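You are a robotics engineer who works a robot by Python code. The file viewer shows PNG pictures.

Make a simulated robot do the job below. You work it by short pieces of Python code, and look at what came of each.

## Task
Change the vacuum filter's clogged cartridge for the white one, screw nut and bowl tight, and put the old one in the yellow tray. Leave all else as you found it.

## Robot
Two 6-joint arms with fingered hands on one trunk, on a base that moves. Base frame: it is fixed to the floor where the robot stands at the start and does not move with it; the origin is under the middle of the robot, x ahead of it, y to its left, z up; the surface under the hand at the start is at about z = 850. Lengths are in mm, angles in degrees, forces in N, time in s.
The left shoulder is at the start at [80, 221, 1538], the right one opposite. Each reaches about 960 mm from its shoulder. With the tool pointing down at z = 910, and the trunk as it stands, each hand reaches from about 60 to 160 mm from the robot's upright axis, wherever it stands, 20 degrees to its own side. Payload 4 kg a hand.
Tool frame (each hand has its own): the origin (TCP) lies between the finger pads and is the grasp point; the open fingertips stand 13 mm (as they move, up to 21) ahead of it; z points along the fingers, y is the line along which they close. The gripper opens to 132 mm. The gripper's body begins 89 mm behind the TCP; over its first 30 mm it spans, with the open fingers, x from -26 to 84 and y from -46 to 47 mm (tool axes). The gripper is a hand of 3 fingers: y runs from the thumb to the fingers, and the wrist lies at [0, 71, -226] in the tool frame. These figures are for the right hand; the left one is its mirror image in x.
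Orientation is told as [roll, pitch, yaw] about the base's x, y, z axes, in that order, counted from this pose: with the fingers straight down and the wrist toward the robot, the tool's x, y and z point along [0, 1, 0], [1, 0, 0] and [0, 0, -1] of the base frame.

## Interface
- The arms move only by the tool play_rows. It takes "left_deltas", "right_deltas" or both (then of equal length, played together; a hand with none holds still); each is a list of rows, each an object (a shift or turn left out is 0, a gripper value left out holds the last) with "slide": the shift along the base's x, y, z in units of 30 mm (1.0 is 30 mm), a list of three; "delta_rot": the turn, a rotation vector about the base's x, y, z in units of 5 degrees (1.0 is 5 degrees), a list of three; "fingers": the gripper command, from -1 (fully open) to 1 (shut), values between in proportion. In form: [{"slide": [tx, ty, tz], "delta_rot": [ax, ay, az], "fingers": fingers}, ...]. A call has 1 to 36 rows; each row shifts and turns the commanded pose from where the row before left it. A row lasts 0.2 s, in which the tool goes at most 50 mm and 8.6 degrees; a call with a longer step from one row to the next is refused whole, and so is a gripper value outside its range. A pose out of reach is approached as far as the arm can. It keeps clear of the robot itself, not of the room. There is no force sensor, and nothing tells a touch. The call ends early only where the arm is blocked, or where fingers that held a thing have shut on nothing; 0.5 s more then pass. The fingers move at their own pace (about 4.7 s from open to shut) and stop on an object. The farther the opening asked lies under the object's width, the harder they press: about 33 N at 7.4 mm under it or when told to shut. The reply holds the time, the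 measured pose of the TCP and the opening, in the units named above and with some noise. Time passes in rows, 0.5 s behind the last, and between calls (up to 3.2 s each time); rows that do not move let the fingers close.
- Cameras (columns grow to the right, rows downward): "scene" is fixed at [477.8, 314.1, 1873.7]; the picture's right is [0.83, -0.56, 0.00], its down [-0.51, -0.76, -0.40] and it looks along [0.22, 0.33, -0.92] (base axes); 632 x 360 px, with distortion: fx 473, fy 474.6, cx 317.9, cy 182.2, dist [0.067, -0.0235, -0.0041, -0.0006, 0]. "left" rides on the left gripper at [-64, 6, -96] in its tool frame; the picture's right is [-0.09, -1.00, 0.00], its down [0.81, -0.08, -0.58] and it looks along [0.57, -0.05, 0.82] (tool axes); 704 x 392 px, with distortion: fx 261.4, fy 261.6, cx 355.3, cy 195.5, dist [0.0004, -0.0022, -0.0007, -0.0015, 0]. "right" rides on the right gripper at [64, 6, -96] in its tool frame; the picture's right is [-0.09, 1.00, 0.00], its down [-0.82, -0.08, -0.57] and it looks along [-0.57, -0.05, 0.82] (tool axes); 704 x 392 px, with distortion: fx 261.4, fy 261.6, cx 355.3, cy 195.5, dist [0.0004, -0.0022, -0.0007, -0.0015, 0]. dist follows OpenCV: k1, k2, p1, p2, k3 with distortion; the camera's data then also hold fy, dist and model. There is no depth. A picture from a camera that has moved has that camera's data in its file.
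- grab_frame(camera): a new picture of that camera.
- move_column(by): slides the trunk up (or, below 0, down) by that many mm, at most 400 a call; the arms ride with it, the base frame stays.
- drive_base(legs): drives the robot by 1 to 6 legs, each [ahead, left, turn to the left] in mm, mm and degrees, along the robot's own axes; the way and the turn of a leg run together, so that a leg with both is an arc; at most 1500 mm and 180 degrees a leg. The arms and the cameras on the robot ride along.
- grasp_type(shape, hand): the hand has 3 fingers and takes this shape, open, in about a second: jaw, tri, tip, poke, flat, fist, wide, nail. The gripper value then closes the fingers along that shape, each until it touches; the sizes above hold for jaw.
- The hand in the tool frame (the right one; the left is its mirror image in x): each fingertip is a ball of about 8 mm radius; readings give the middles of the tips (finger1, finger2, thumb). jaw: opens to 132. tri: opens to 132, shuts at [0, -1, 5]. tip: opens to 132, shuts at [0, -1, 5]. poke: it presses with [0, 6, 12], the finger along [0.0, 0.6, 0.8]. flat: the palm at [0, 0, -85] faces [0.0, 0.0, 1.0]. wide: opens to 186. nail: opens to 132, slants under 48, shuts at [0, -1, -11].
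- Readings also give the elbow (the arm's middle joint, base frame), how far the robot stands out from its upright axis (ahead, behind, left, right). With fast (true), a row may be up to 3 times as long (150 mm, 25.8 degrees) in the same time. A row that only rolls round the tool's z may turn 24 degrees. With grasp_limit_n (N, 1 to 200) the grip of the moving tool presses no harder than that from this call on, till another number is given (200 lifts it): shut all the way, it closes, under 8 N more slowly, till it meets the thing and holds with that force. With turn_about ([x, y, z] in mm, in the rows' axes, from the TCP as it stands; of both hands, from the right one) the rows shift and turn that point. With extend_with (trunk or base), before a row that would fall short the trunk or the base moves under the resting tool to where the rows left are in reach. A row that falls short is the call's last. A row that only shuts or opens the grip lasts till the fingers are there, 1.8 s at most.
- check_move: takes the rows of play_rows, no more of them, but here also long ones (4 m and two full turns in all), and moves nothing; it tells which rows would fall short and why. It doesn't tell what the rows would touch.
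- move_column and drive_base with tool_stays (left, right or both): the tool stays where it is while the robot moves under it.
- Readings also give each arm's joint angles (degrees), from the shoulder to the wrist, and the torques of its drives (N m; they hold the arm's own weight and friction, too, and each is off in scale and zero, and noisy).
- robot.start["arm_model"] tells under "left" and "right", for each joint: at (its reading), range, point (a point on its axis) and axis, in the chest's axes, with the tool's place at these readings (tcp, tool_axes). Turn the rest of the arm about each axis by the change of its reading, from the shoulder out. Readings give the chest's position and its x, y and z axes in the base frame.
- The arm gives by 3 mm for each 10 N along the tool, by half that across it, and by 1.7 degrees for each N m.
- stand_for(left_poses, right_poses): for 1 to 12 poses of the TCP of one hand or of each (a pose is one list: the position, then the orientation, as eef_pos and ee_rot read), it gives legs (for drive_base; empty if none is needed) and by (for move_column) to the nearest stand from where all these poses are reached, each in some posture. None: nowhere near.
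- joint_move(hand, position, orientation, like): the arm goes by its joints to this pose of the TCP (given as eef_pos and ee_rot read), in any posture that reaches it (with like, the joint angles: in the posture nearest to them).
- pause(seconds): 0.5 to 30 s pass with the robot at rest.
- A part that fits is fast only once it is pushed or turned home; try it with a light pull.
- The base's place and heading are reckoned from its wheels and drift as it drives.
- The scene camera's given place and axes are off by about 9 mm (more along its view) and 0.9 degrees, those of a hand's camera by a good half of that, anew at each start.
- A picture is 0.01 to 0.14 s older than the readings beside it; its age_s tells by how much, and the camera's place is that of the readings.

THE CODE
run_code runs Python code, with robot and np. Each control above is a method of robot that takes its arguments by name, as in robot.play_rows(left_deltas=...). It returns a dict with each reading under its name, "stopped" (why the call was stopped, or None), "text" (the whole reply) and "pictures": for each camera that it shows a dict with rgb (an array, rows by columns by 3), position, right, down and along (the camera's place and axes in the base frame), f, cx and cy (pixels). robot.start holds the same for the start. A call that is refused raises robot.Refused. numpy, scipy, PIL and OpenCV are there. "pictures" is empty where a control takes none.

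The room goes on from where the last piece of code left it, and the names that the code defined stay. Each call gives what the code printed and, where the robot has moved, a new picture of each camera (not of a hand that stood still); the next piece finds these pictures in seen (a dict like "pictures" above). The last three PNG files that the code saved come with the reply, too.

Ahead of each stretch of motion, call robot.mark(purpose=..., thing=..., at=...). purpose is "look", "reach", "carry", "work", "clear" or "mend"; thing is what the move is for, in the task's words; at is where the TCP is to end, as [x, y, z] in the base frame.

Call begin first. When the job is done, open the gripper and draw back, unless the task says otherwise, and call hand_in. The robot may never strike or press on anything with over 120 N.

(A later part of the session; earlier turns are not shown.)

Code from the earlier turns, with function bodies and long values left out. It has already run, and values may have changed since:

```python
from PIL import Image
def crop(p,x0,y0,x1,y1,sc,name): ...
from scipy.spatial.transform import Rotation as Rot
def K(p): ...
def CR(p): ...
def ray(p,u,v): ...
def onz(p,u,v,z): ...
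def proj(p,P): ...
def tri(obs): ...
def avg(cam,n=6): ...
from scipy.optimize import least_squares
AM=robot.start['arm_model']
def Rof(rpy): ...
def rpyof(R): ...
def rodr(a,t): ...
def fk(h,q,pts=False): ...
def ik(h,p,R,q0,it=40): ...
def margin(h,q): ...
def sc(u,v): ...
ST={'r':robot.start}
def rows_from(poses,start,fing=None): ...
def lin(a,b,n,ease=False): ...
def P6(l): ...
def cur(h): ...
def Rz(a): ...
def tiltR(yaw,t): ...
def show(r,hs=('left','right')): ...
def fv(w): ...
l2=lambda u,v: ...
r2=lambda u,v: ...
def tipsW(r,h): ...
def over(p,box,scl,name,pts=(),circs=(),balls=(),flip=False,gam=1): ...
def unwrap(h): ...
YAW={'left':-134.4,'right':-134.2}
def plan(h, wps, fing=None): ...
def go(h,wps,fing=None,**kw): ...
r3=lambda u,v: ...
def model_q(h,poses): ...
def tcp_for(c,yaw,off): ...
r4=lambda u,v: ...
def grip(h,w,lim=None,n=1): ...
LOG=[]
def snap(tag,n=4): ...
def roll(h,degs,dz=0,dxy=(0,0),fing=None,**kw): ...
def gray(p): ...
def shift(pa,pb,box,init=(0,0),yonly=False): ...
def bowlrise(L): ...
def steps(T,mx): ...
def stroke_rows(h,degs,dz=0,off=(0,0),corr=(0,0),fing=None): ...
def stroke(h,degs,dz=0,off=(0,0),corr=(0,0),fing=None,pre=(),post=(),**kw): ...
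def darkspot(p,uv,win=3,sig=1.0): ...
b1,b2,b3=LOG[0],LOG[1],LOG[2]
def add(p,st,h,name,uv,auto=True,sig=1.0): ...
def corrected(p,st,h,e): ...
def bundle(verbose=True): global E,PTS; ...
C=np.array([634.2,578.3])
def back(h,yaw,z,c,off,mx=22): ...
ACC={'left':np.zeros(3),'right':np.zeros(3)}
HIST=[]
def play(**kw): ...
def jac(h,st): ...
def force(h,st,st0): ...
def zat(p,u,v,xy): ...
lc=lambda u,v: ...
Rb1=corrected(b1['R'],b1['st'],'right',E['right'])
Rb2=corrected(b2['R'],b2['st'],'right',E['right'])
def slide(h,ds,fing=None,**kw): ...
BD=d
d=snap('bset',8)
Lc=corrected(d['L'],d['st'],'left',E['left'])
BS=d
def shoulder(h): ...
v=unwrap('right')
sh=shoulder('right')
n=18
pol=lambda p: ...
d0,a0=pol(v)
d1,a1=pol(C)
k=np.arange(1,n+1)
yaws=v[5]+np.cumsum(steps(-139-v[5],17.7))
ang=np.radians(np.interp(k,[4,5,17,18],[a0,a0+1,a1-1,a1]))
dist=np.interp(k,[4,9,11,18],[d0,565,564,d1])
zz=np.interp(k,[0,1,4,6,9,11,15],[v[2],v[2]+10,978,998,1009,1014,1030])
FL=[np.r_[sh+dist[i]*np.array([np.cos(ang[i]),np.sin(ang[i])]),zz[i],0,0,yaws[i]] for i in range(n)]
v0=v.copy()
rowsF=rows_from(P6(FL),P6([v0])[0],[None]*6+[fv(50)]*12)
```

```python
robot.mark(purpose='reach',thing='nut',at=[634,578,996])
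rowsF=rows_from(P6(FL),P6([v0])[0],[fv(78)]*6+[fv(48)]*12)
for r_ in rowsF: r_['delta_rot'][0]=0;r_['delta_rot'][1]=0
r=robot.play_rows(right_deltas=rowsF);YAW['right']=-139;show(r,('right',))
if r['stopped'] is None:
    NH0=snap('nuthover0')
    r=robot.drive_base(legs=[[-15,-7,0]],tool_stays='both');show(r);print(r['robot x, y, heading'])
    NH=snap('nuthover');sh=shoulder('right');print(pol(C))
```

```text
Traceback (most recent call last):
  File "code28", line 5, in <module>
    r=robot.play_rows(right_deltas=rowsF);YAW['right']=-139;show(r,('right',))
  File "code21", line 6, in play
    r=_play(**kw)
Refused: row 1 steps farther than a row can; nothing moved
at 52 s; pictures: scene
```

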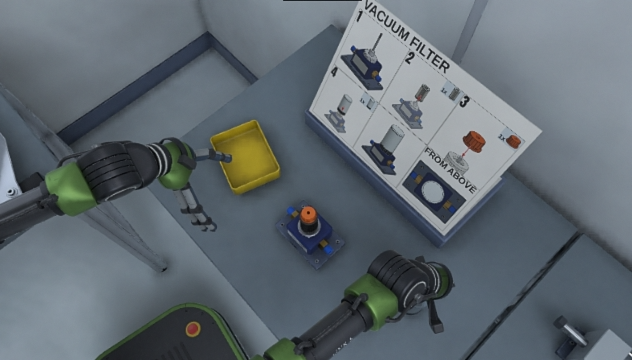

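```python
A_=np.array([v0]+FL);yy=np.linspace(v0[5],-139,37)[1:]
FL2=[np.array([np.interp(-y_,-A_[:,5],A_[:,j]) for j in range(6)]) for y_ in yy]
rowsF=rows_from(P6(FL2),P6([v0])[0],[fv(78)]*12+[fv(48)]*24)
r=robot.play_rows(right_deltas=rowsF);YAW['right']=-139;show(r,('right',))
if r['stopped'] is None and abs(r['right_ee_rot'][2]+139)<2:
    NH0=snap('nuthover0')
    r=robot.drive_base(legs=[[-15,-7,0]],tool_stays='both');show(r);print(r['robot x, y, heading'])
    NH=snap('nuthover');sh=shoulder('right');print(pol(C))
```

```text
t 56.3 stopped None chest [84.6, 546.3, 1580.0]
right [719.0, 414.3, 1007.3] [0.2, 0.7, 24.3] w 46.8 q [-10.0, 56.3, 0.0, 10.2, -9.0, -106.1, -12.9] tau [-0.5, 21.47, -0.31, 6.82, -0.32, 0.01, -0.17] tips [[11.9, 31.8, 6.2], [-12.0, 32.0, 5.2], [0.7, -33.2, 4.3]]
at 56 s; pictures: scene, right
```

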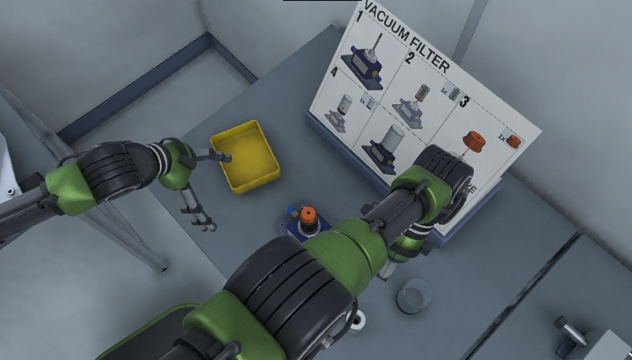

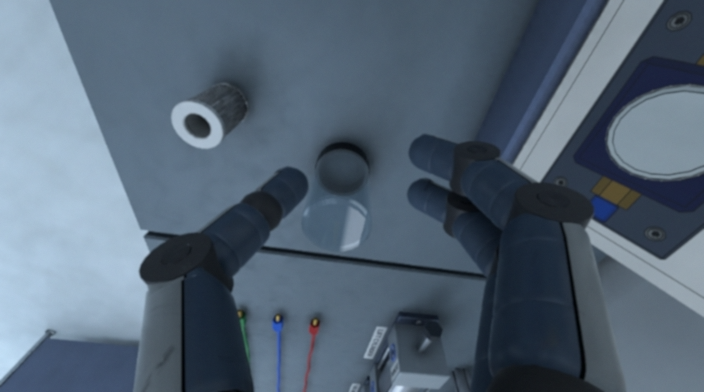

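```python
print(r['text']);MID=snap('mid')
print([f_.round(1) for f_ in FL2[14:19]])
for st in [h_[0] for h_ in HIST]+[b2['st']]:
    Cx=np.array(st['chest axes']);x,Rm=fk('right',st['right_joint angles']);print(st['right_ee_rot'],Cx.T@x+st['chest position']-st['right_eef_pos'],rpyof(Cx.T@Rm))
```

```text
time_s: 56.3
left_eef_pos: [506.9, 717.7, 1001.4]
left_ee_rot: [29.8, -0.2, -134.4]
left_gripper_width: 131.9
left_shape: jaw
left_fingertips: [[-12.5, 74.1, 4.7], [11.6, 73.8, 4.7], [-0.6, -74.5, 3.5]]
left_joint angles: [-6.4, -25.0, 0.0, 116.8, -20.7, -47.4, -109.8]
left_joint torques: [0.11, 1.26, 0.46, 8.46, -0.07, 0.57, 0.07]
left_elbow: [34.7, 778.9, 1227.2]
right_eef_pos: [719.0, 414.3, 1007.3]
right_ee_rot: [0.2, 0.7, 24.3]
right_gripper_width: 46.8
right_shape: jaw
right_fingertips: [[11.9, 31.8, 6.2], [-12.0, 32.0, 5.2], [0.7, -33.2, 4.3]]
right_joint angles: [-10.0, 56.3, 0.0, 10.2, -9.0, -106.1, -12.9]
right_joint torques: [-0.5, 21.47, -0.31, 6.82, -0.32, 0.01, -0.17]
right_elbow: [492.1, 386.8, 1406.9]
right hand out of reach, approached as far as the arm can: row 17 (row 17: the arm is stretched; short by 7.0 mm and 6.0 degrees)
right joints allow a turn about the tool's z of: [0.0, -10.0]
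trunk travel left (down, up): [-835.0, 5.0]
robot x, y, heading: [78.9, 544.0, 0.6]
stands out: [767.0, 290.0, 300.0, 303.0]
chest position: [84.6, 546.3, 1580.0]
chest axes: [[0.9999, 0.0136, -0.0023], [-0.0136, 0.9999, -0.0003], [0.0023, 0.0003, 1.0]]
[array([ 721.2,  401.9, 1003.8,    0. ,    0. ,   35.5]), array([ 719.4,  411.3, 1005.5,    0. ,    0. ,   27.2]), array([ 717.3,  420.6, 1007.3,    0. ,    0. ,   18.9]), array([ 715.2,  430. , 1009. ,    0. ,    0. ,   10.6]), array([ 713. ,  439.3, 1010.2,    0. ,    0. ,    2.3])]
[0.2, 0.0, -169.3] [-4.51 -0.01  3.44] [   0.15    0.25 -169.3 ]
[0.2, 0.4, -169.2] [-4.27  0.11  1.57] [   0.06    0.44 -169.2 ]
[-0.1, 0.2, -138.9] [-3.8  -1.12  1.05] [   0.03    0.47 -139.04]
[0.0, 0.5, -169.2] [-2.66 -1.6   0.37] [   0.03    0.65 -169.22]
[0.3, 0.3, 160.2] [-5.54  0.47  1.66] [  0.13   0.44 160.24]
[0.3, 0.3, 160.2] [-3.26 -0.07  2.3 ] [  0.07   0.54 160.23]
[0.2, 0.3, 160.2] [-3.91 -1.08  2.17] [  0.13   0.48 160.21]
[0.2, 0.7, 24.3] [-2.37 -0.22  0.93] [ 0.11  0.48 24.27]
[0.2, 0.4, 12.9] [-2.58 -1.89  2.36] [ 0.23  0.14 12.81]
at 56 s; pictures: none, as the robot has not moved
```

```python
YAW['right']=24.3;v=unwrap('right');sh=shoulder('right');d0,a0=pol(v);d1,a1=pol(C);n=20;k=np.arange(1,n+1)
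yaws=np.linspace(v[5],-139,n+1)[1:]
ang=np.radians(np.interp(k,[0,19,20],[a0,a1-.6,a1]));dist=np.interp(k,[0,3,6,20],[d0,565,565,d1]);zz=np.interp(k,[0,5,15],[v[2],1007,1030]);pit=np.interp(k,[0,1,2],[v[4],-1.3,-3])
FL=[np.r_[sh+dist[i]*np.array([np.cos(ang[i]),np.sin(ang[i])]),zz[i],0,pit[i],yaws[i]] for i in range(n)]
dist=np.interp(k,[0,1,2,6,20],[d0,566,571,568,d1])
FL=[np.r_[sh+dist[i]*np.array([np.cos(ang[i]),np.sin(ang[i])]),zz[i],0,pit[i],yaws[i]] for i in range(n)]
mq=model_q('right',FL)
for f_,o in zip(FL[:8],mq):print(f_.round(0),o)
v[3:5]=[0.1,0.5]
rowsF=rows_from(P6(FL),P6([v])[0]);c=robot.check_move(right_deltas=rowsF)['text'];print(c)
if 'every row is in reach' in c and min(o[2] for o in mq)>0.5:
    r=robot.play_rows(right_deltas=rowsF);YAW['right']=-139;show(r,('right',))
    if abs(r['right_ee_rot'][2]+139)<7:
        NH0=snap('nuthover0')
        for bk in(20,24,28,32):
            out=[]
            for z in range(970,1024,2):
                c=C+bk*np.array([.88,.475]);ST['r']=MID['st']
                o=model_q('right',lin([*c,z,0,-3,90],[*c,z,0,-3,28],3))[-1]
                if o[0] and o[2]>0 and o[1][3]>14: out.append((z,round(o[1][3])))
            print(bk,out[:1],out[-1:])
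        ST['r']=r
```

```text
[ 719.  424. 1007.    0.   -1.   16.] (True, array([ -9.9,  61.1,   0. ,   0.2,  -3.5, -99.9,  -4.8]), np.float64(-1.8))
[ 723.  435. 1007.    0.   -3.    8.] (True, array([-10. ,  62.6,   0. ,  -2.8,   1.7, -96.8,   2.4]), np.float64(-4.8))
[ 720.  444. 1007.    0.   -3.   -0.] (True, array([-10.1,  63.4,   0. ,  -4.7,   6.7, -95.3,   9.5]), np.float64(-6.7))
[ 717.  453. 1007.    0.   -3.   -8.] (True, array([-10.3,  64.6,   0. ,  -7.5,  11.5, -92.6,  16.2]), np.float64(-9.5))
[ 714.  462. 1007.    0.   -3.  -17.] (True, array([-10.4,  66. ,   0. , -10.8,  16.3, -89. ,  22.5]), np.float64(-12.8))
[ 711.  472. 1009.    0.   -3.  -25.] (True, array([-10.7,  68.1,   0. , -15.3,  20.9, -84.6,  28.2]), np.float64(-17.3))
[ 706.  480. 1012.    0.   -3.  -33.] (True, array([-11. ,  70.4,   0. , -20.5,  25.4, -79.3,  33.2]), np.float64(-22.5))
[ 701.  489. 1014.    0.   -3.  -41.] (True, array([-11.3,  72.5,   0. , -25.4,  30.1, -73.9,  37.7]), np.float64(-27.4))
every row is in reach
right fingertips at the last pose, as now bent (base frame): [[615.0, 548.0, 1027.0], [599.0, 566.0, 1027.0], [656.0, 599.0, 1024.0]]
at 56 s; pictures: scene
```

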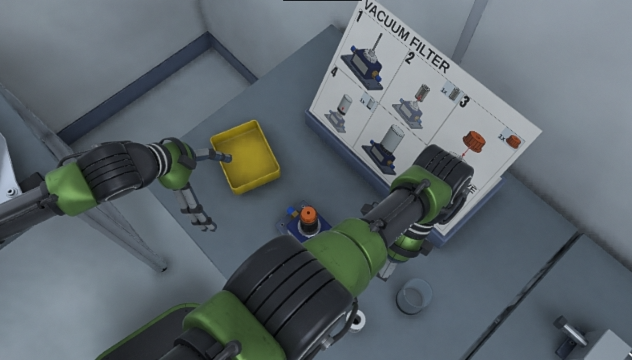

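```python
def model_q(h,poses,off=None):
    r=ST['r'];Cx=np.array(r['chest axes']);c0=np.array(r['chest position']);q=np.array(r[h+'_joint angles'])
    x,Rm=fk(h,q);out=[]
    if off is None: off=x-Cx@(np.array(r[h+'_eef_pos'])-c0)
    for v in poses:
        if q[3]<30:q=q.copy();q[1]-=(30-q[3])/2;q[3]=30
        q,ok=ik(h,Cx@(np.array(v[:3])-c0)+off,Cx@Rof(v[3:]),q,80);out.append((ok,q.round(1),float(round(margin(h,q),1))))
    return out
mq=model_q('right',FL)
for f_,o in zip(FL[:8],mq):print(f_.round(0),o)
if min(o[2] for o in mq)>0.5:
    r=robot.play_rows(right_deltas=rowsF);YAW['right']=-139;show(r,('right',))
    if abs(r['right_ee_rot'][2]+139)<7:
        NH0=snap('nuthover0')
        for bk in(20,24,28,32):
            out=[]
            for z in range(970,1024,2):
                c=C+bk*np.array([.88,.475]);ST['r']=MID['st']
                o=model_q('right',lin([*c,z,0,-3,90],[*c,z,0,-3,28],3))[-1]
                if o[0] and o[2]>0 and o[1][3]>14: out.append((z,round(o[1][3])))
            print(bk,out[:1],out[-1:])
        ST['r']=r
```

```text
[ 719.  424. 1007.    0.   -1.   16.] (True, array([  -9.9,   49.6,    0. ,   24.2,   -3.7, -112.4,   -5.6]), 2.6)
[ 723.  435. 1007.    0.   -3.    8.] (True, array([ -10. ,   48.4,    0. ,   27. ,    1.8, -112.4,    2.9]), 2.6)
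[ 720.  444. 1007.    0.   -3.   -0.] (True, array([ -10.1,   47.4,    0. ,   28.9,    7.2, -112.7,   11.7]), 2.3)
[ 717.  453. 1007.    0.   -3.   -8.] (True, array([ -10.3,   45.9,    0. ,   31.7,   12.5, -112.6,   20.6]), 2.4)
[ 714.  462. 1007.    0.   -3.  -17.] (True, array([ -10.4,   44.2,    0. ,   35. ,   17.6, -112. ,   29.6]), 3.0)
[ 711.  472. 1009.    0.   -3.  -25.] (True, array([ -10.7,   42. ,    0. ,   39.5,   22.4, -111.3,   38.8]), 3.7)
[ 706.  480. 1012.    0.   -3.  -33.] (True, array([ -11. ,   39.3,    0. ,   44.7,   26.7, -110.1,   48.1]), 4.9)
[ 701.  489. 1014.    0.   -3.  -41.] (True, array([ -11.3,   36.8,    0. ,   49.6,   30.4, -108.1,   57.2]), 6.9)
t 61.0 stopped None chest [83.8, 544.6, 1582.0]
right [631.2, 576.8, 1030.9] [0.2, -3.1, -139.4] w 46.8 q [-26.3, 14.3, 0.0, 87.5, 8.8, -66.0, 165.2] tau [-0.28, 11.92, -0.02, 8.74, -0.25, 1.01, -0.08] tips [[11.9, 31.8, 6.2], [-12.0, 32.0, 5.2], [0.7, -33.2, 4.3]]
20 [(970, 16)] [(994, 34)]
24 [(976, 15)] [(1000, 33)]
28 [(984, 18)] [(1004, 32)]
32 [(990, 16)] [(1010, 31)]
at 61 s; pictures: scene, right
```

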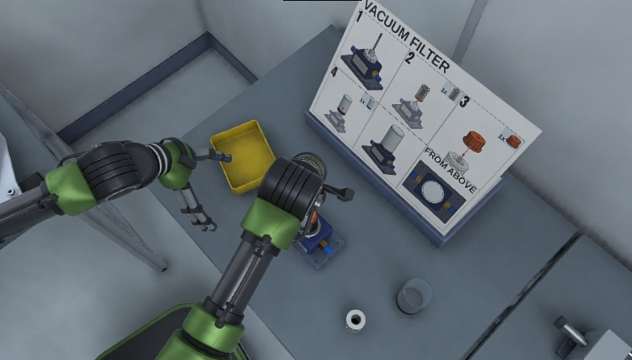

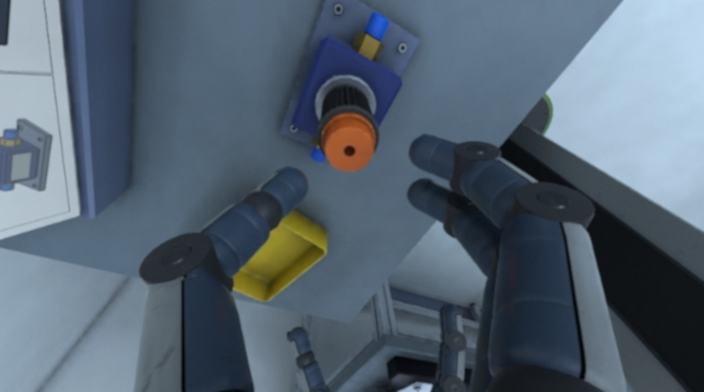

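```python
r=robot.drive_base(legs=[[-12,-37,0]],tool_stays='both');show(r);print(r['robot x, y, heading'])
NH=snap('nuthover',6);sh=shoulder('right');print(pol(C))
def locate(d_,names='BCDN',h='right',nz=None):
    p=corrected(d_['R' if h=='right' else 'L'],d_['st'],h,E[h]);out={}
    for k in names:
        P=PTS[k].copy()
        if k=='N' and nz is not None:P[2]=nz
        uv=proj(p,P)[0]
        if not(8<uv[0]<696 and 3<uv[1]<388):continue
        q=darkspot(p,uv,win=8 if k=='N' else 3,sig=3 if k=='N' else 1.2);out[k]=((onz(p,*q,P[2])-P)[:2],q)
    return out
print(locate(NH0));print(locate(NH))
over(corrected(NH['R'],NH['st'],'right',E['right']),(270,0,430,190),6,'a.png',pts=list(PTS.values()),circs=[(PTS['N'],13.5)]);
```

```text
t 63.0 stopped None chest [70.8, 509.9, 1581.4]
left [507.9, 718.5, 1001.0] [29.8, -0.2, -134.4] w 131.9 q [3.1, -23.1, 0.0, 115.3, -11.5, -45.2, -122.6] tau [-0.07, 2.28, 0.49, 8.05, -0.07, 0.68, 0.14] tips [[-12.5, 74.1, 4.7], [11.6, 73.8, 4.7], [-0.6, -74.5, 3.5]]
right [629.3, 578.8, 1030.9] [0.2, -3.2, -139.2] w 46.8 q [-29.5, 18.7, 0.0, 81.3, 6.8, -63.7, 168.3] tau [-0.46, 13.3, 0.39, 8.51, -0.13, 0.92, -0.11] tips [[11.9, 31.8, 6.2], [-12.0, 32.0, 5.2], [0.7, -33.2, 4.3]]
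[71.1, 510.7, 0.6]
(np.float64(565.4879528437406), np.float64(30.795959864873605))
{'B': (array([-0.33, -1.05]), array([402.44,  47.44])), 'C': (array([ 0.  , -0.88]), array([337.94,   8.69])), 'D': (array([-0.03, -1.15]), array([293.81, 127.44])), 'N': (array([-0.54, -0.41]), array([349.31, 150.31]))}
{'B': (array([-0.  , -0.31]), array([402.44,  47.19])), 'C': (array([ 0.07, -0.02]), array([337.94,   8.31])), 'D': (array([-0.1 , -0.66]), array([293.56, 127.19])), 'N': (array([-0.31, -0.12]), array([349.19, 149.44]))}
at 63 s; pictures: scene, a.png
```

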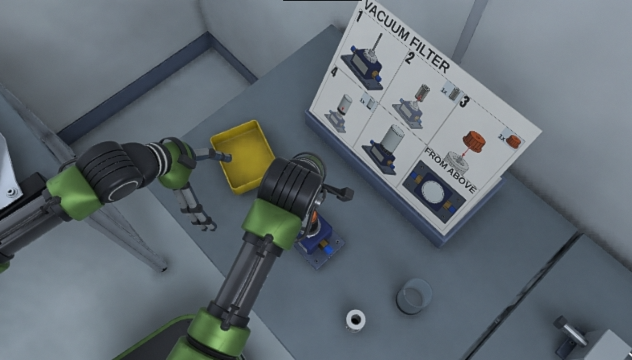

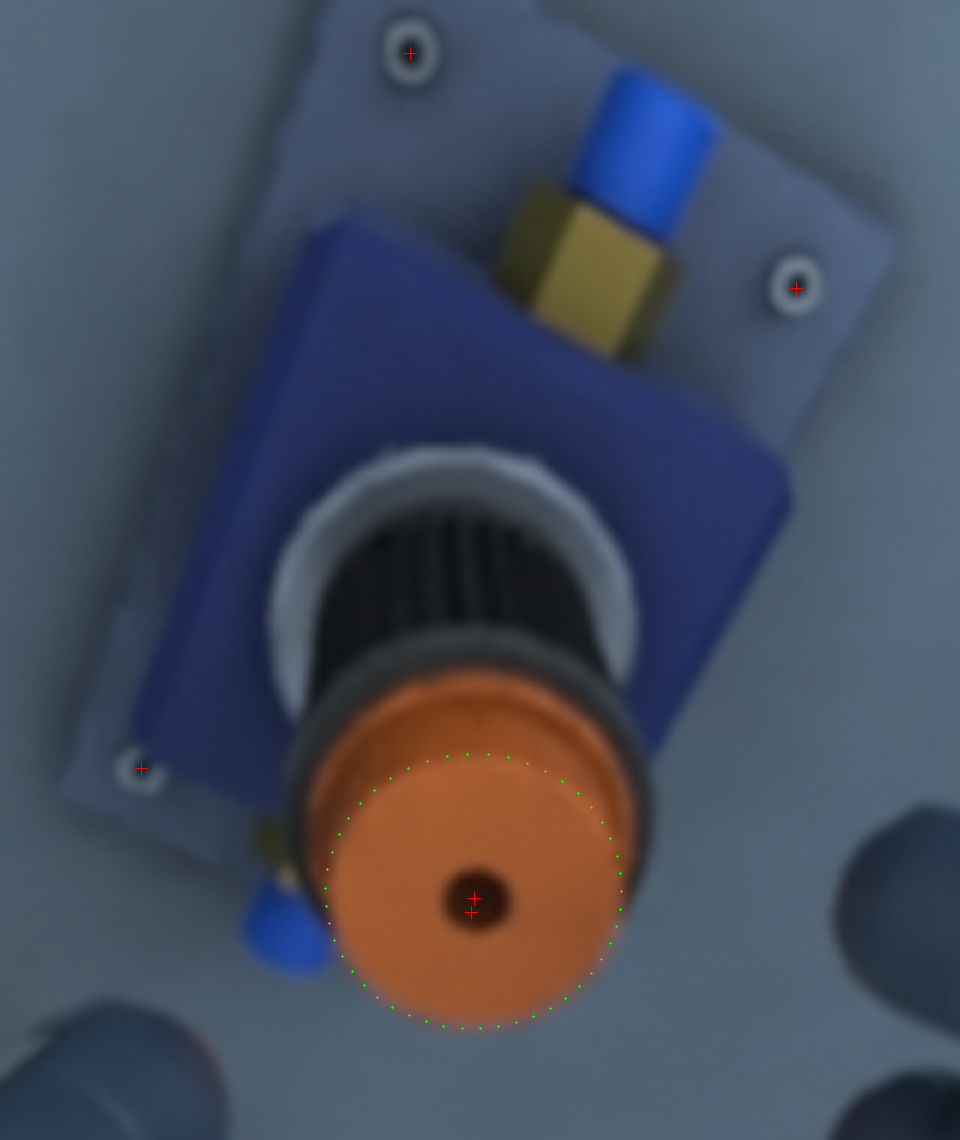

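```python
CT={}
def fit_ct(h,items):
    Rs=Rot.from_matrix([Rof(st[h+'_ee_rot']).T@CR(p).T for p,st in items]).mean().as_matrix()
    ps=np.mean([Rof(st[h+'_ee_rot']).T@(p['position']-st[h+'_eef_pos']) for p,st in items],0);print(h,ps,Rs.T.round(3).tolist())
    CT[h]=(np.array([64. if h=='right' else -64.,6,-96])*.5+ps*.5,Rs)
fit_ct('right',[(d_['R'],d_['st']) for d_ in LOG]);fit_ct('left',[(d_['L'],d_['st']) for d_ in LOG])
def ideal(p,h,pose):
    Rt=Rof(pose[3:]);q=dict(p);q['position']=np.array(pose[:3])+Rt@(CT[h][0]+E[h][:3])
    M=Rt@Rot.from_rotvec(E[h][3:],degrees=True).as_matrix()@CT[h][1];q['right'],q['down'],q['along']=M.T;return q
def fused(d_,h):
    p=d_['R' if h=='right' else 'L'];st=d_['st']
    Rt=Rot.from_matrix([CR(p).T@CT[h][1].T,Rof(st[h+'_ee_rot'])]).mean().as_matrix()
    return np.r_[(p['position']-Rt@CT[h][0]+st[h+'_eef_pos'])/2,rpyof(Rt)]
def vpose(d_,h,obs):
    # obs: list of (P, uv); refine the fused pose with the picture
    f0=fused(d_,h);p=d_['R' if h=='right' else 'L']
    s=least_squares(lambda x:np.r_[np.ravel([(proj(ideal(p,h,x),P)[0]-uv)/.3 for P,uv in obs]),(x-f0)/[.6,.6,.6,.1,.1,.1]],f0);return s.x
def rpose(d_,names='BCDN',nz=None):
    lo=locate(d_,names,nz=nz);return vpose(d_,'right',[(PTS[k] if(k!='N' or nz is None) else np.r_[PTS['N'][:2],nz],lo[k][1]) for k in lo])
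print(rpose(NH0),rpose(NH));v=(rpose(NH0)+rpose(NH))/2
C=np.array([634.3,578.3]);ON=(0.4,1.1)
def go_from(h,v,wps,fing=None,**kw):
    a=np.array(v,float);a[5]=YAW[h]+((a[5]-YAW[h]+180)%360-180);s=a.copy();L=[]
    for w in wps:
        L+=lin(a,w[0],w[1],w[2] if len(w)>2 else False);a=np.array(w[0],float)
    rows=rows_from(P6(L),P6([s])[0],fing)
    c=robot.check_move(**{h+'_deltas':rows})
    if 'every row is in reach' not in c['text']: print(c['text']); raise RuntimeError('reach')
    r=robot.play_rows(**{h+'_deltas':rows},**kw);YAW[h]=a[5];show(r,(h,))
    ex=[l for l in r['text'].split('\n') if not l.startswith(('left_','right_','time_s','trunk','robot x','stands','chest'))]
    if ex:print(ex)
    return r
go_from('right',v,[([*tcp_for(C,-136,ON),998,0.1,-3.1,-136],4,True)],fing=fv(40))
NA=snap('nutaround',6);print(rpose(NA,'BCN'))
LF=corrected(NA['L'],NA['st'],'left',E['left'])
over(LF,(285,210,385,310),10,'a.png',flip=True,gam=.7,balls=[(c,8) for c in tipsW(NA['st'],'right')]);
```

```text
right [ 63.83   5.49 -97.14] [[-0.093, 0.996, -0.0], [-0.815, -0.076, -0.575], [-0.573, -0.053, 0.818]]
left [-63.27   6.56 -96.96] [[-0.093, -0.996, -0.0], [0.814, -0.076, -0.575], [0.573, -0.054, 0.818]]
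[ 630.89  578.37 1031.67    0.04   -3.11 -139.32] [ 630.38  578.97 1031.27    0.18   -3.16 -139.15]
t 64.2 stopped None chest [72.3, 510.3, 1581.6]
right [634.5, 581.1, 997.5] [0.3, -3.4, -135.8] w 40.1 q [-29.0, 19.7, 0.0, 74.3, 9.8, -58.5, 163.2] tau [-1.23, 14.24, 0.65, 8.9, -0.16, 0.83, -0.03] tips [[11.6, 28.0, 4.6], [-12.5, 28.0, 5.6], [-0.4, -29.0, 4.6]]
["right joints allow a turn about the tool's z of: [0.0, -120.0]"]
[ 635.55  580.7   997.7     0.26   -3.4  -135.87]
at 64 s; pictures: scene, right, a.png
```

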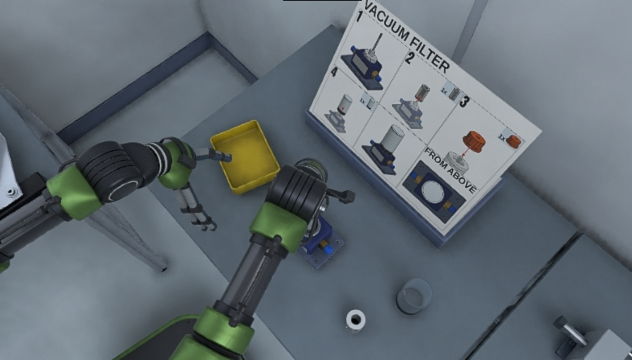

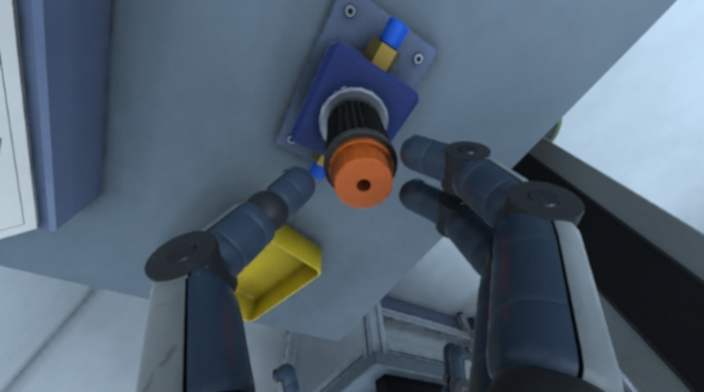

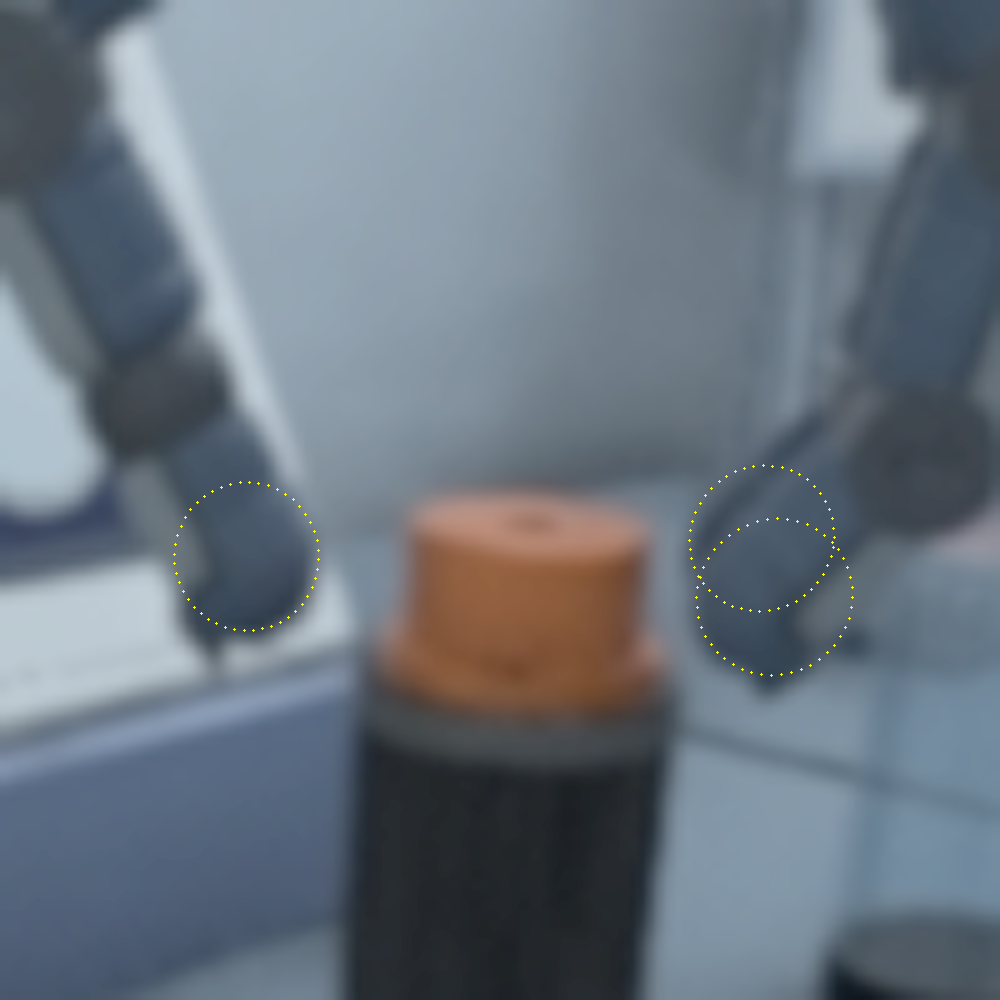

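```python
r=robot.play_rows(right_deltas=[{'slide':[-.7/30,-1.3/30,-.4/30]},{'fingers':1.0}],grasp_limit_n=25);show(r,('right',))
NG=snap('nutgrip',6);print(rpose(NG,'BCN'),force('right',NG['st'],NA['st']),locate(NG,'N'))
def side(d_,name,box=(285,210,385,310),s=8,**kw): return over(corrected(d_['L'],d_['st'],'left',E['left']),box,s,name,flip=True,gam=.7,**kw)
a=side(NG,None);b=over(NG['R'],(310,120,410,220),8,None,gam=.8);Image.fromarray(np.hstack([a,b])).save('a.png')
print(robot.check_move(right_deltas=stroke_rows('right',steps(330,16),1.5,ON))['text'])
print(model_q('right',lin([*tcp_for(C,-136,ON),997,0.2,-3.3,-136],[*tcp_for(C,31,ON),998,0.2,-3.3,31],8))[-1])
```

```text
t 66.1 stopped None chest [72.7, 510.8, 1581.6]
right [635.0, 578.1, 997.1] [0.3, -3.4, -135.8] w 19.7 q [-28.8, 19.6, 0.0, 74.4, 9.8, -58.5, 163.1] tau [0.7, 14.22, -0.06, 8.33, -0.45, 0.63, -0.21] tips [[11.8, 17.5, 5.5], [-12.1, 16.9, 5.6], [-0.1, -17.1, 3.2]]
[ 635.63  579.43  997.42    0.15   -3.42 -135.93] [ 0.34 -2.22  0.09  0.05  0.05  0.04] {'N': (array([-0.72,  0.32]), array([362.06, 186.81]))}
every row is in reach
right fingertips at the last pose, as now bent (base frame): [[620.0, 562.0, 995.0], [614.0, 585.0, 995.0], [650.0, 582.0, 995.0]]
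(True, array([ -30.1,   45.7,    0. ,   30.4,    0.2, -112.9,   -0.2]), 2.1)
at 66 s; pictures: scene, right, a.png
```

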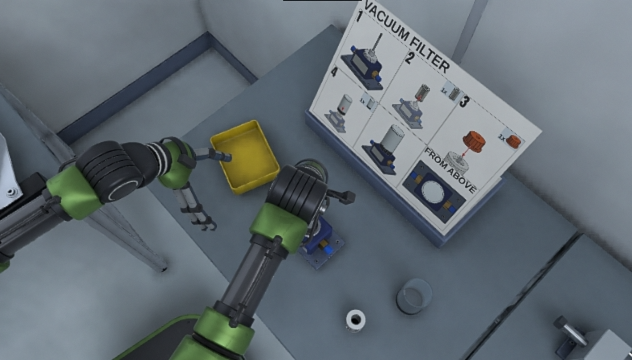

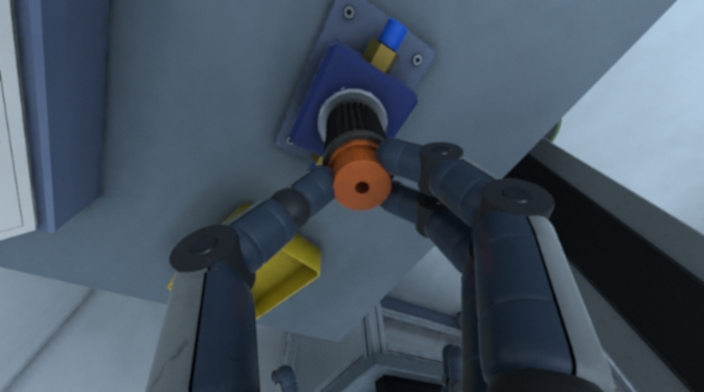

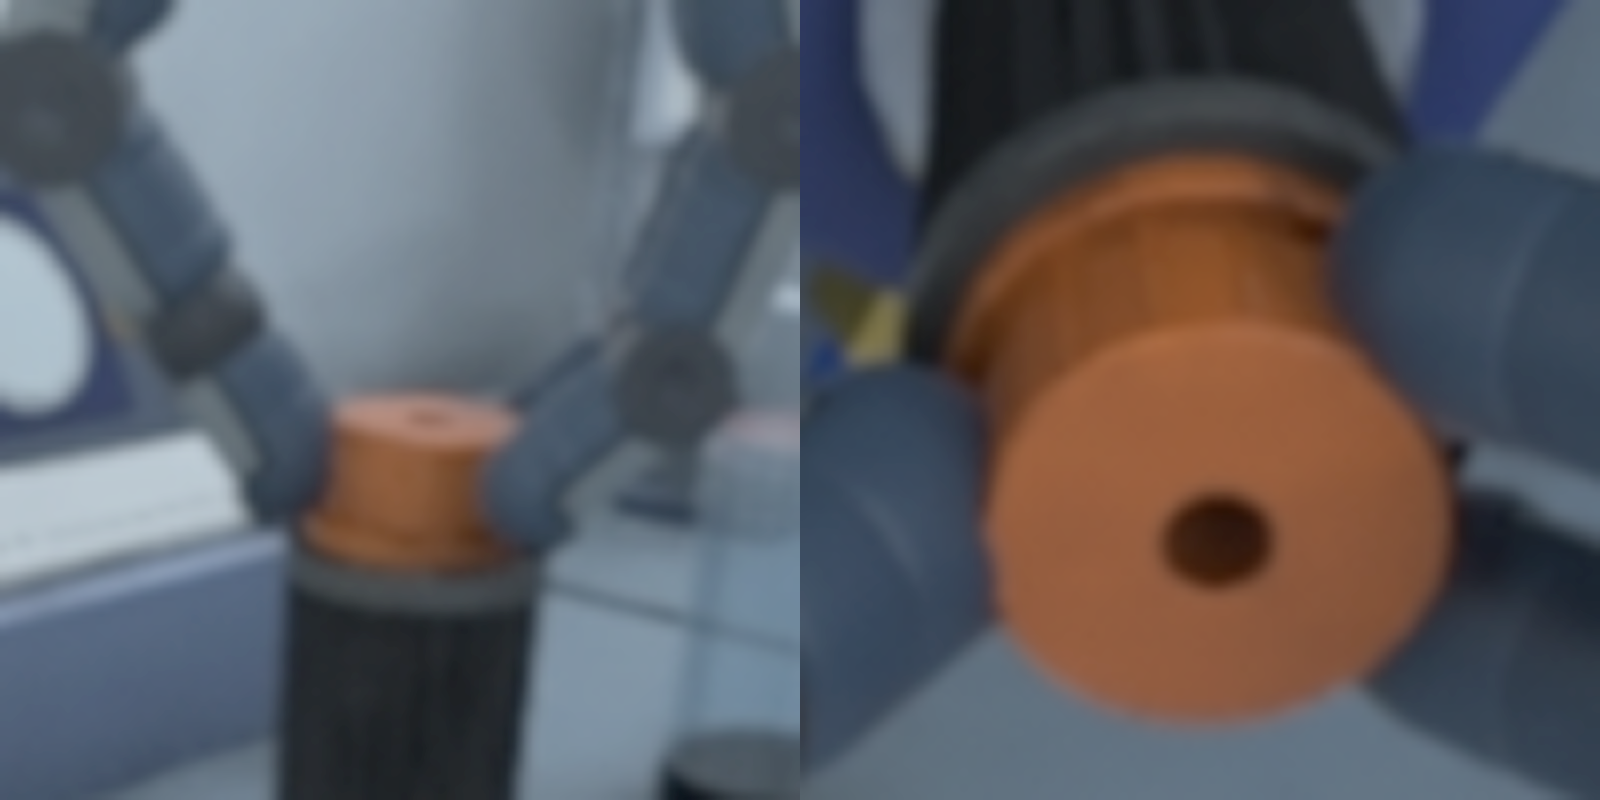

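```python
ON=(0.2,1.2)
robot.mark(purpose='work',thing='nut (unscrew)',at=[634,578,999])
stroke('right',[2,4,6,9,12,15,15,15,15,15,15,14,12,10,6],dz=0.8,off=ON)
N1=snap('n1',6);print(rpose(N1,'AD'),locate(N1,'N'))
def both(d_,name='a.png'):
    a=side(d_,None);b=over(d_['R'],(310,120,410,220),8,None,gam=.8);Image.fromarray(np.hstack([a,b])).save(name)
both(N1)
```

```text
t 69.7 stopped None chest [72.5, 510.1, 1581.6]
right [631.2, 577.1, 998.8] [0.1, -3.1, 29.2] w 20.0 q [-30.0, 45.1, 0.0, 31.4, 1.2, -113.4, 1.7] tau [-1.15, 20.66, -0.12, 7.98, -0.11, 0.47, -0.27] tips [[11.8, 17.5, 5.5], [-12.1, 16.9, 5.6], [-0.1, -17.1, 3.2]]
["right joints allow a turn about the tool's z of: [170.0, -170.0]"]
[632.97 577.43 998.23   0.08  -3.07  29.12] {'N': (array([-0.7 , -1.58]), array([361.44, 186.94]))}
at 70 s; pictures: scene, right, a.png
```

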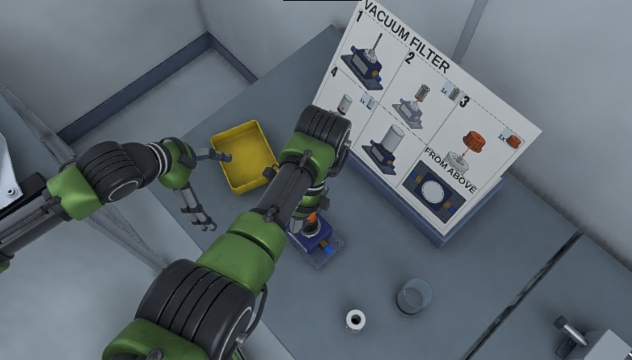

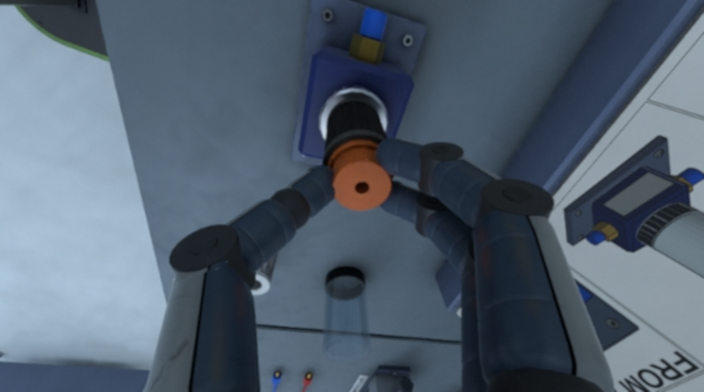

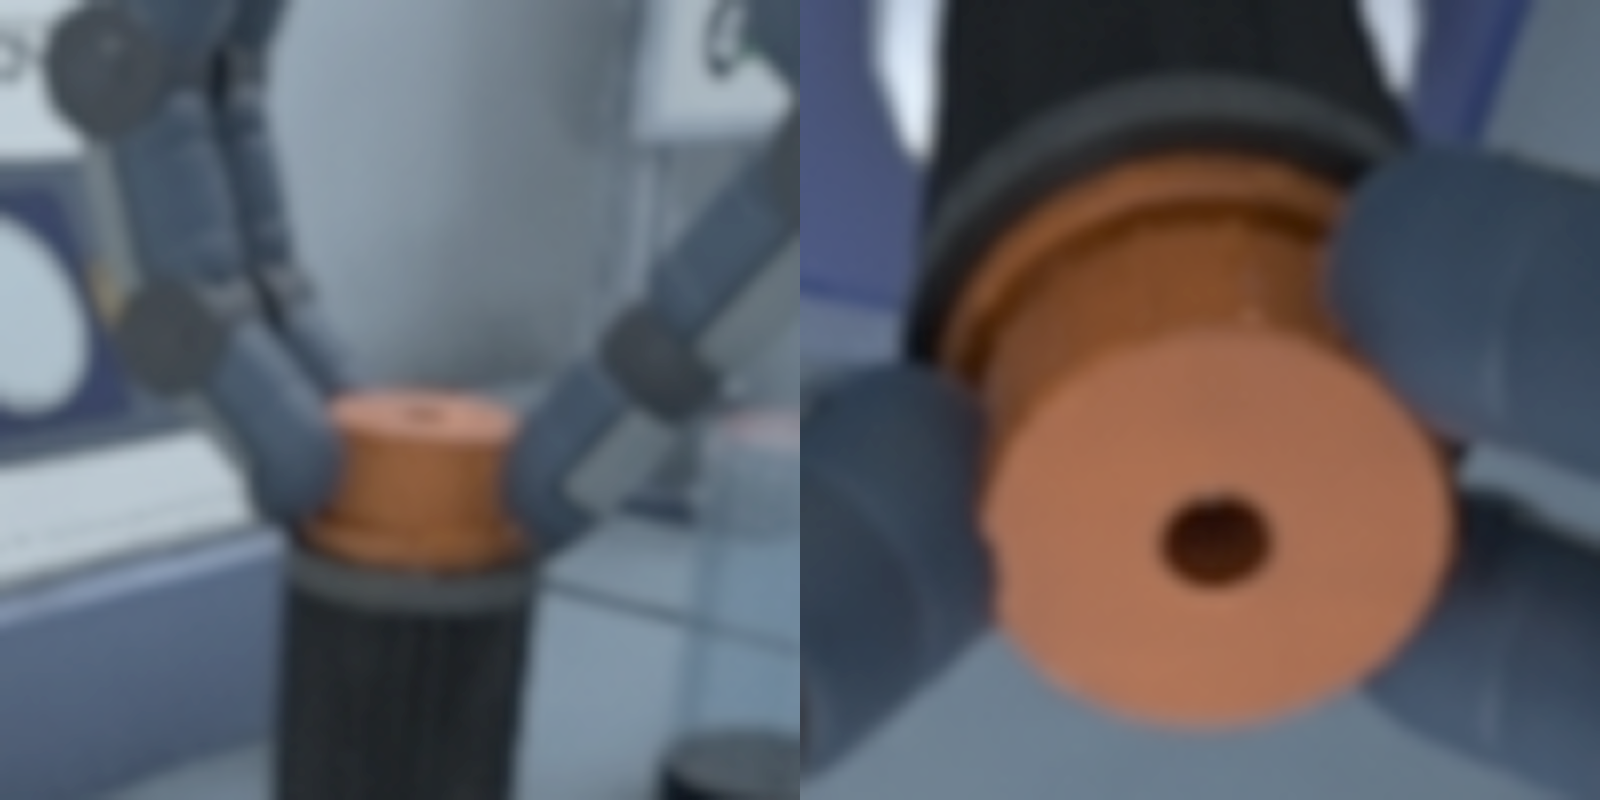

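```python
def nutrise(d_,ref=None):
    ref=ref or NA
    s=shift(ref['L'],d_['L'],(290,100,405,168));t=shift(ref['L'],d_['L'],(327,252,337,264),s,True)
    return s,(t[1]-s[1])*1.08
print(nutrise(NG),nutrise(N1))
stroke('right',steps(166,18),dz=1.8,off=ON)
N2=snap('n2',6);print(rpose(N2,'BC'),locate(N2,'N'),nutrise(N2))
both(N2)
```

```text
(array([-0.29,  0.14]), np.float64(0.03192413340753904)) (array([ 0.12, -0.02]), np.float64(0.7289494749314223))
t 72.3 stopped None chest [73.8, 508.0, 1582.3]
right [636.4, 576.9, 998.5] [0.7, -3.0, -164.8] w 19.9 q [-32.3, 19.5, 0.0, 74.8, -13.0, -59.2, -159.2] tau [-0.6, 15.61, -0.2, 10.01, -0.39, 0.83, -0.11] tips [[11.8, 17.5, 5.5], [-12.1, 16.9, 5.6], [-0.2, -18.1, 3.2]]
["right joints allow a turn about the tool's z of: [120.0, -10.0]"]
[ 635.48  578.72  998.17    0.6    -2.95 -164.81] {'N': (array([-0.65, -0.37]), array([361.44, 186.06]))} (array([-0.14,  0.09]), np.float64(1.6010255114727572))
at 72 s; pictures: scene, right, a.png
```

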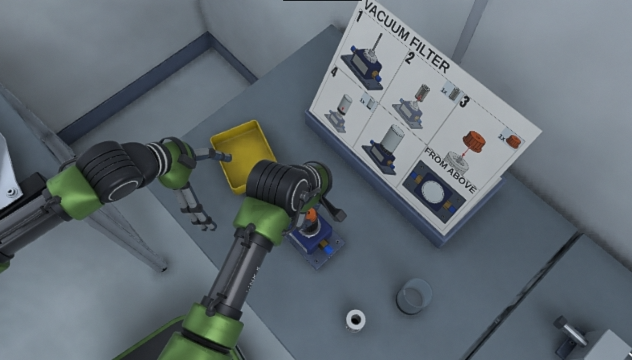

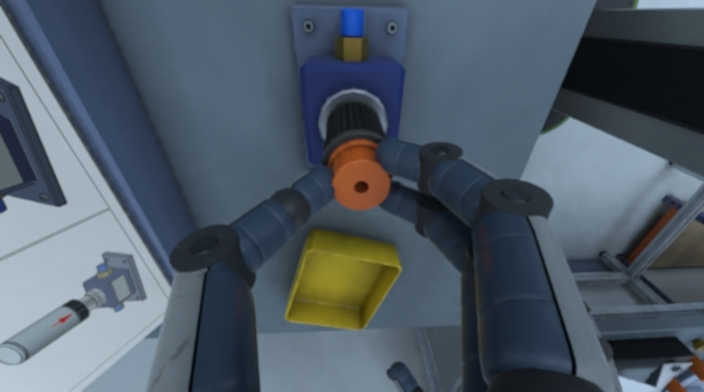

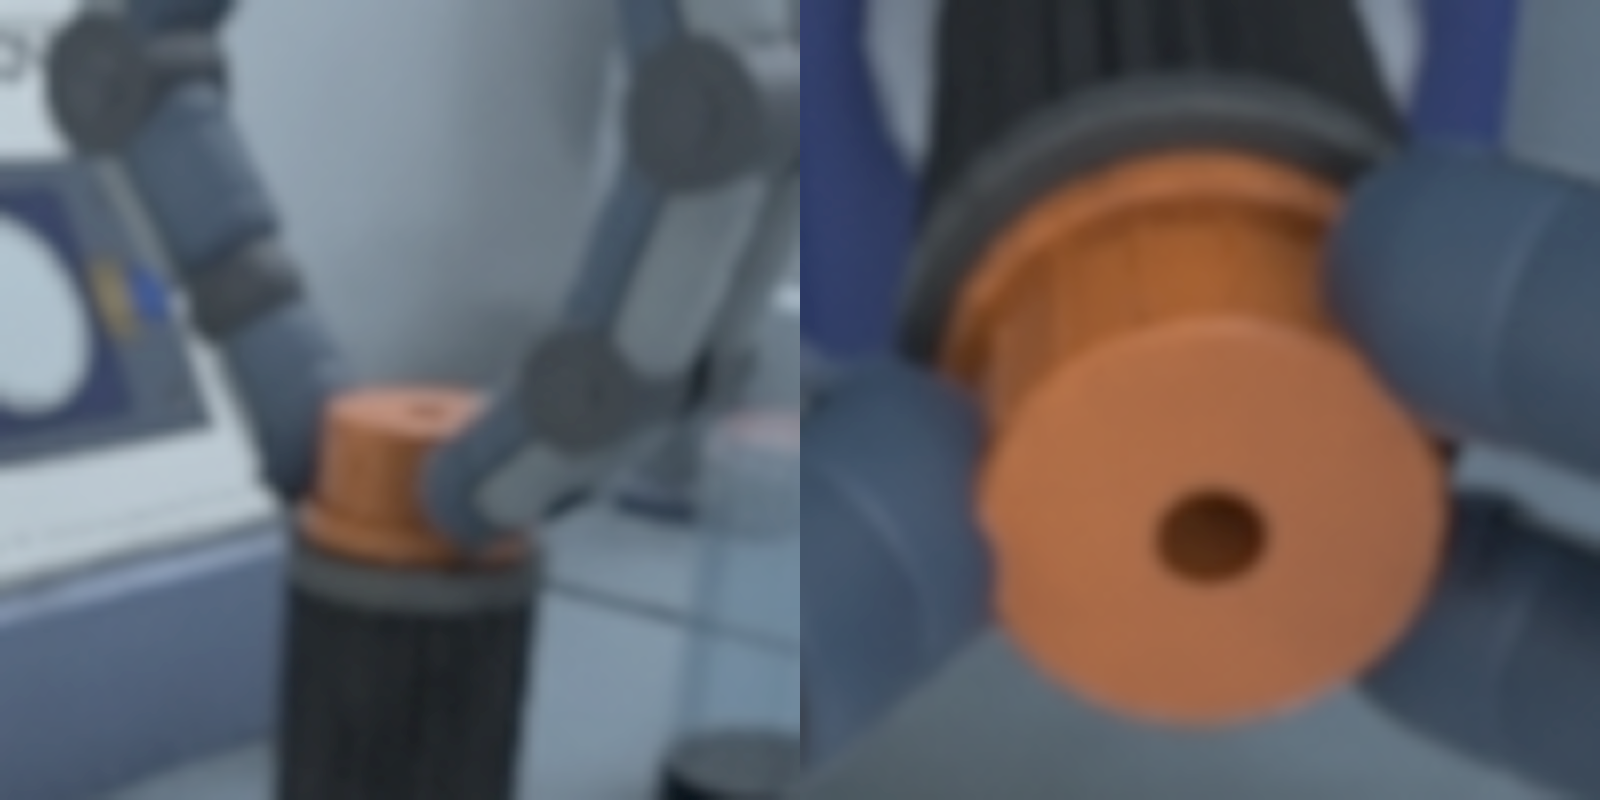

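```python
grip('right',38);NF1=snap('nf1',6);print(force('right',N2['st'],NF1['st']),nutrise(NF1),rpose(NF1,'BC'))
stroke('right',steps(-331,22),dz=-1.6,off=ON,post=[{'fingers':1.0}])
d=snap('ng2',6);print(force('right',d['st'],NA['st']),nutrise(d),rpose(d,'BC'),locate(d,'N'))
assert abs(d['st']['right_ee_rot'][2]+136)<2
stroke('right',steps(331,18),dz=2.6,off=ON)
N3=snap('n3',6);print(force('right',N3['st'],NF1['st']),rpose(N3,'BC'),locate(N3,'N'),nutrise(N3),nutrise(N3,N2))
both(N3)
```

```text
t 73.5 stopped None chest [71.6, 509.6, 1583.0]
right [634.5, 579.0, 1000.4] [0.2, -2.8, -165.0] w 37.9 q [-32.2, 19.4, 0.0, 75.1, -12.7, -59.4, -159.0] tau [-0.55, 13.2, -0.22, 9.18, -0.41, 0.82, -0.03] tips [[12.0, 26.2, 5.0], [-12.3, 26.7, 4.1], [-0.4, -27.6, 3.7]]
[-0.76 -0.21  3.93 -0.    0.03  0.09] (array([-0.06,  0.09]), np.float64(1.419280446441385)) [ 634.95  579.64 1000.29    0.2    -2.9  -165.04]
t 78.9 stopped None chest [71.9, 510.1, 1583.0]
right [632.8, 578.9, 997.7] [0.1, -3.2, -135.7] w 20.9 q [-28.9, 19.1, 0.0, 75.1, 10.0, -58.6, 163.0] tau [-0.32, 14.95, -0.1, 8.23, -0.37, 1.06, -0.24] tips [[11.8, 15.3, 5.0], [-11.8, 14.9, 5.8], [-0.3, -19.3, 3.1]]
["right joints allow a turn about the tool's z of: [0.0, -120.0]"]
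[ 1.97 -0.27 -1.33  0.01  0.03  0.1 ] (array([-0.36,  0.13]), np.float64(1.2986060525274037)) [ 633.4   579.43  997.76    0.13   -3.11 -135.73] {'N': (array([-0.94,  0.16]), array([359.06, 184.69]))}
t 83.4 stopped None chest [72.0, 510.0, 1581.9]
right [632.9, 580.3, 999.0] [0.4, -3.4, -165.3] w 20.8 q [-32.2, 19.6, 0.0, 74.6, -12.8, -59.6, -158.9] tau [2.36, 16.07, -0.07, 11.07, -1.54, 1.02, -0.57] tips [[11.8, 15.3, 5.0], [-11.8, 13.9, 4.7], [-0.3, -19.3, 3.1]]
["right joints allow a turn about the tool's z of: [120.0, -10.0]"]
[ 2.38 -4.22  5.1   0.02  0.02  0.15] [ 634.03  580.31  998.89    0.39   -3.39 -165.19] {'N': (array([0.76, 0.43]), array([358.69, 183.44]))} (array([-0.35,  0.33]), np.float64(2.324431293799187)) (array([-0.2 ,  0.23]), np.float64(0.8032007208306727))
at 83 s; pictures: scene, a.png
```

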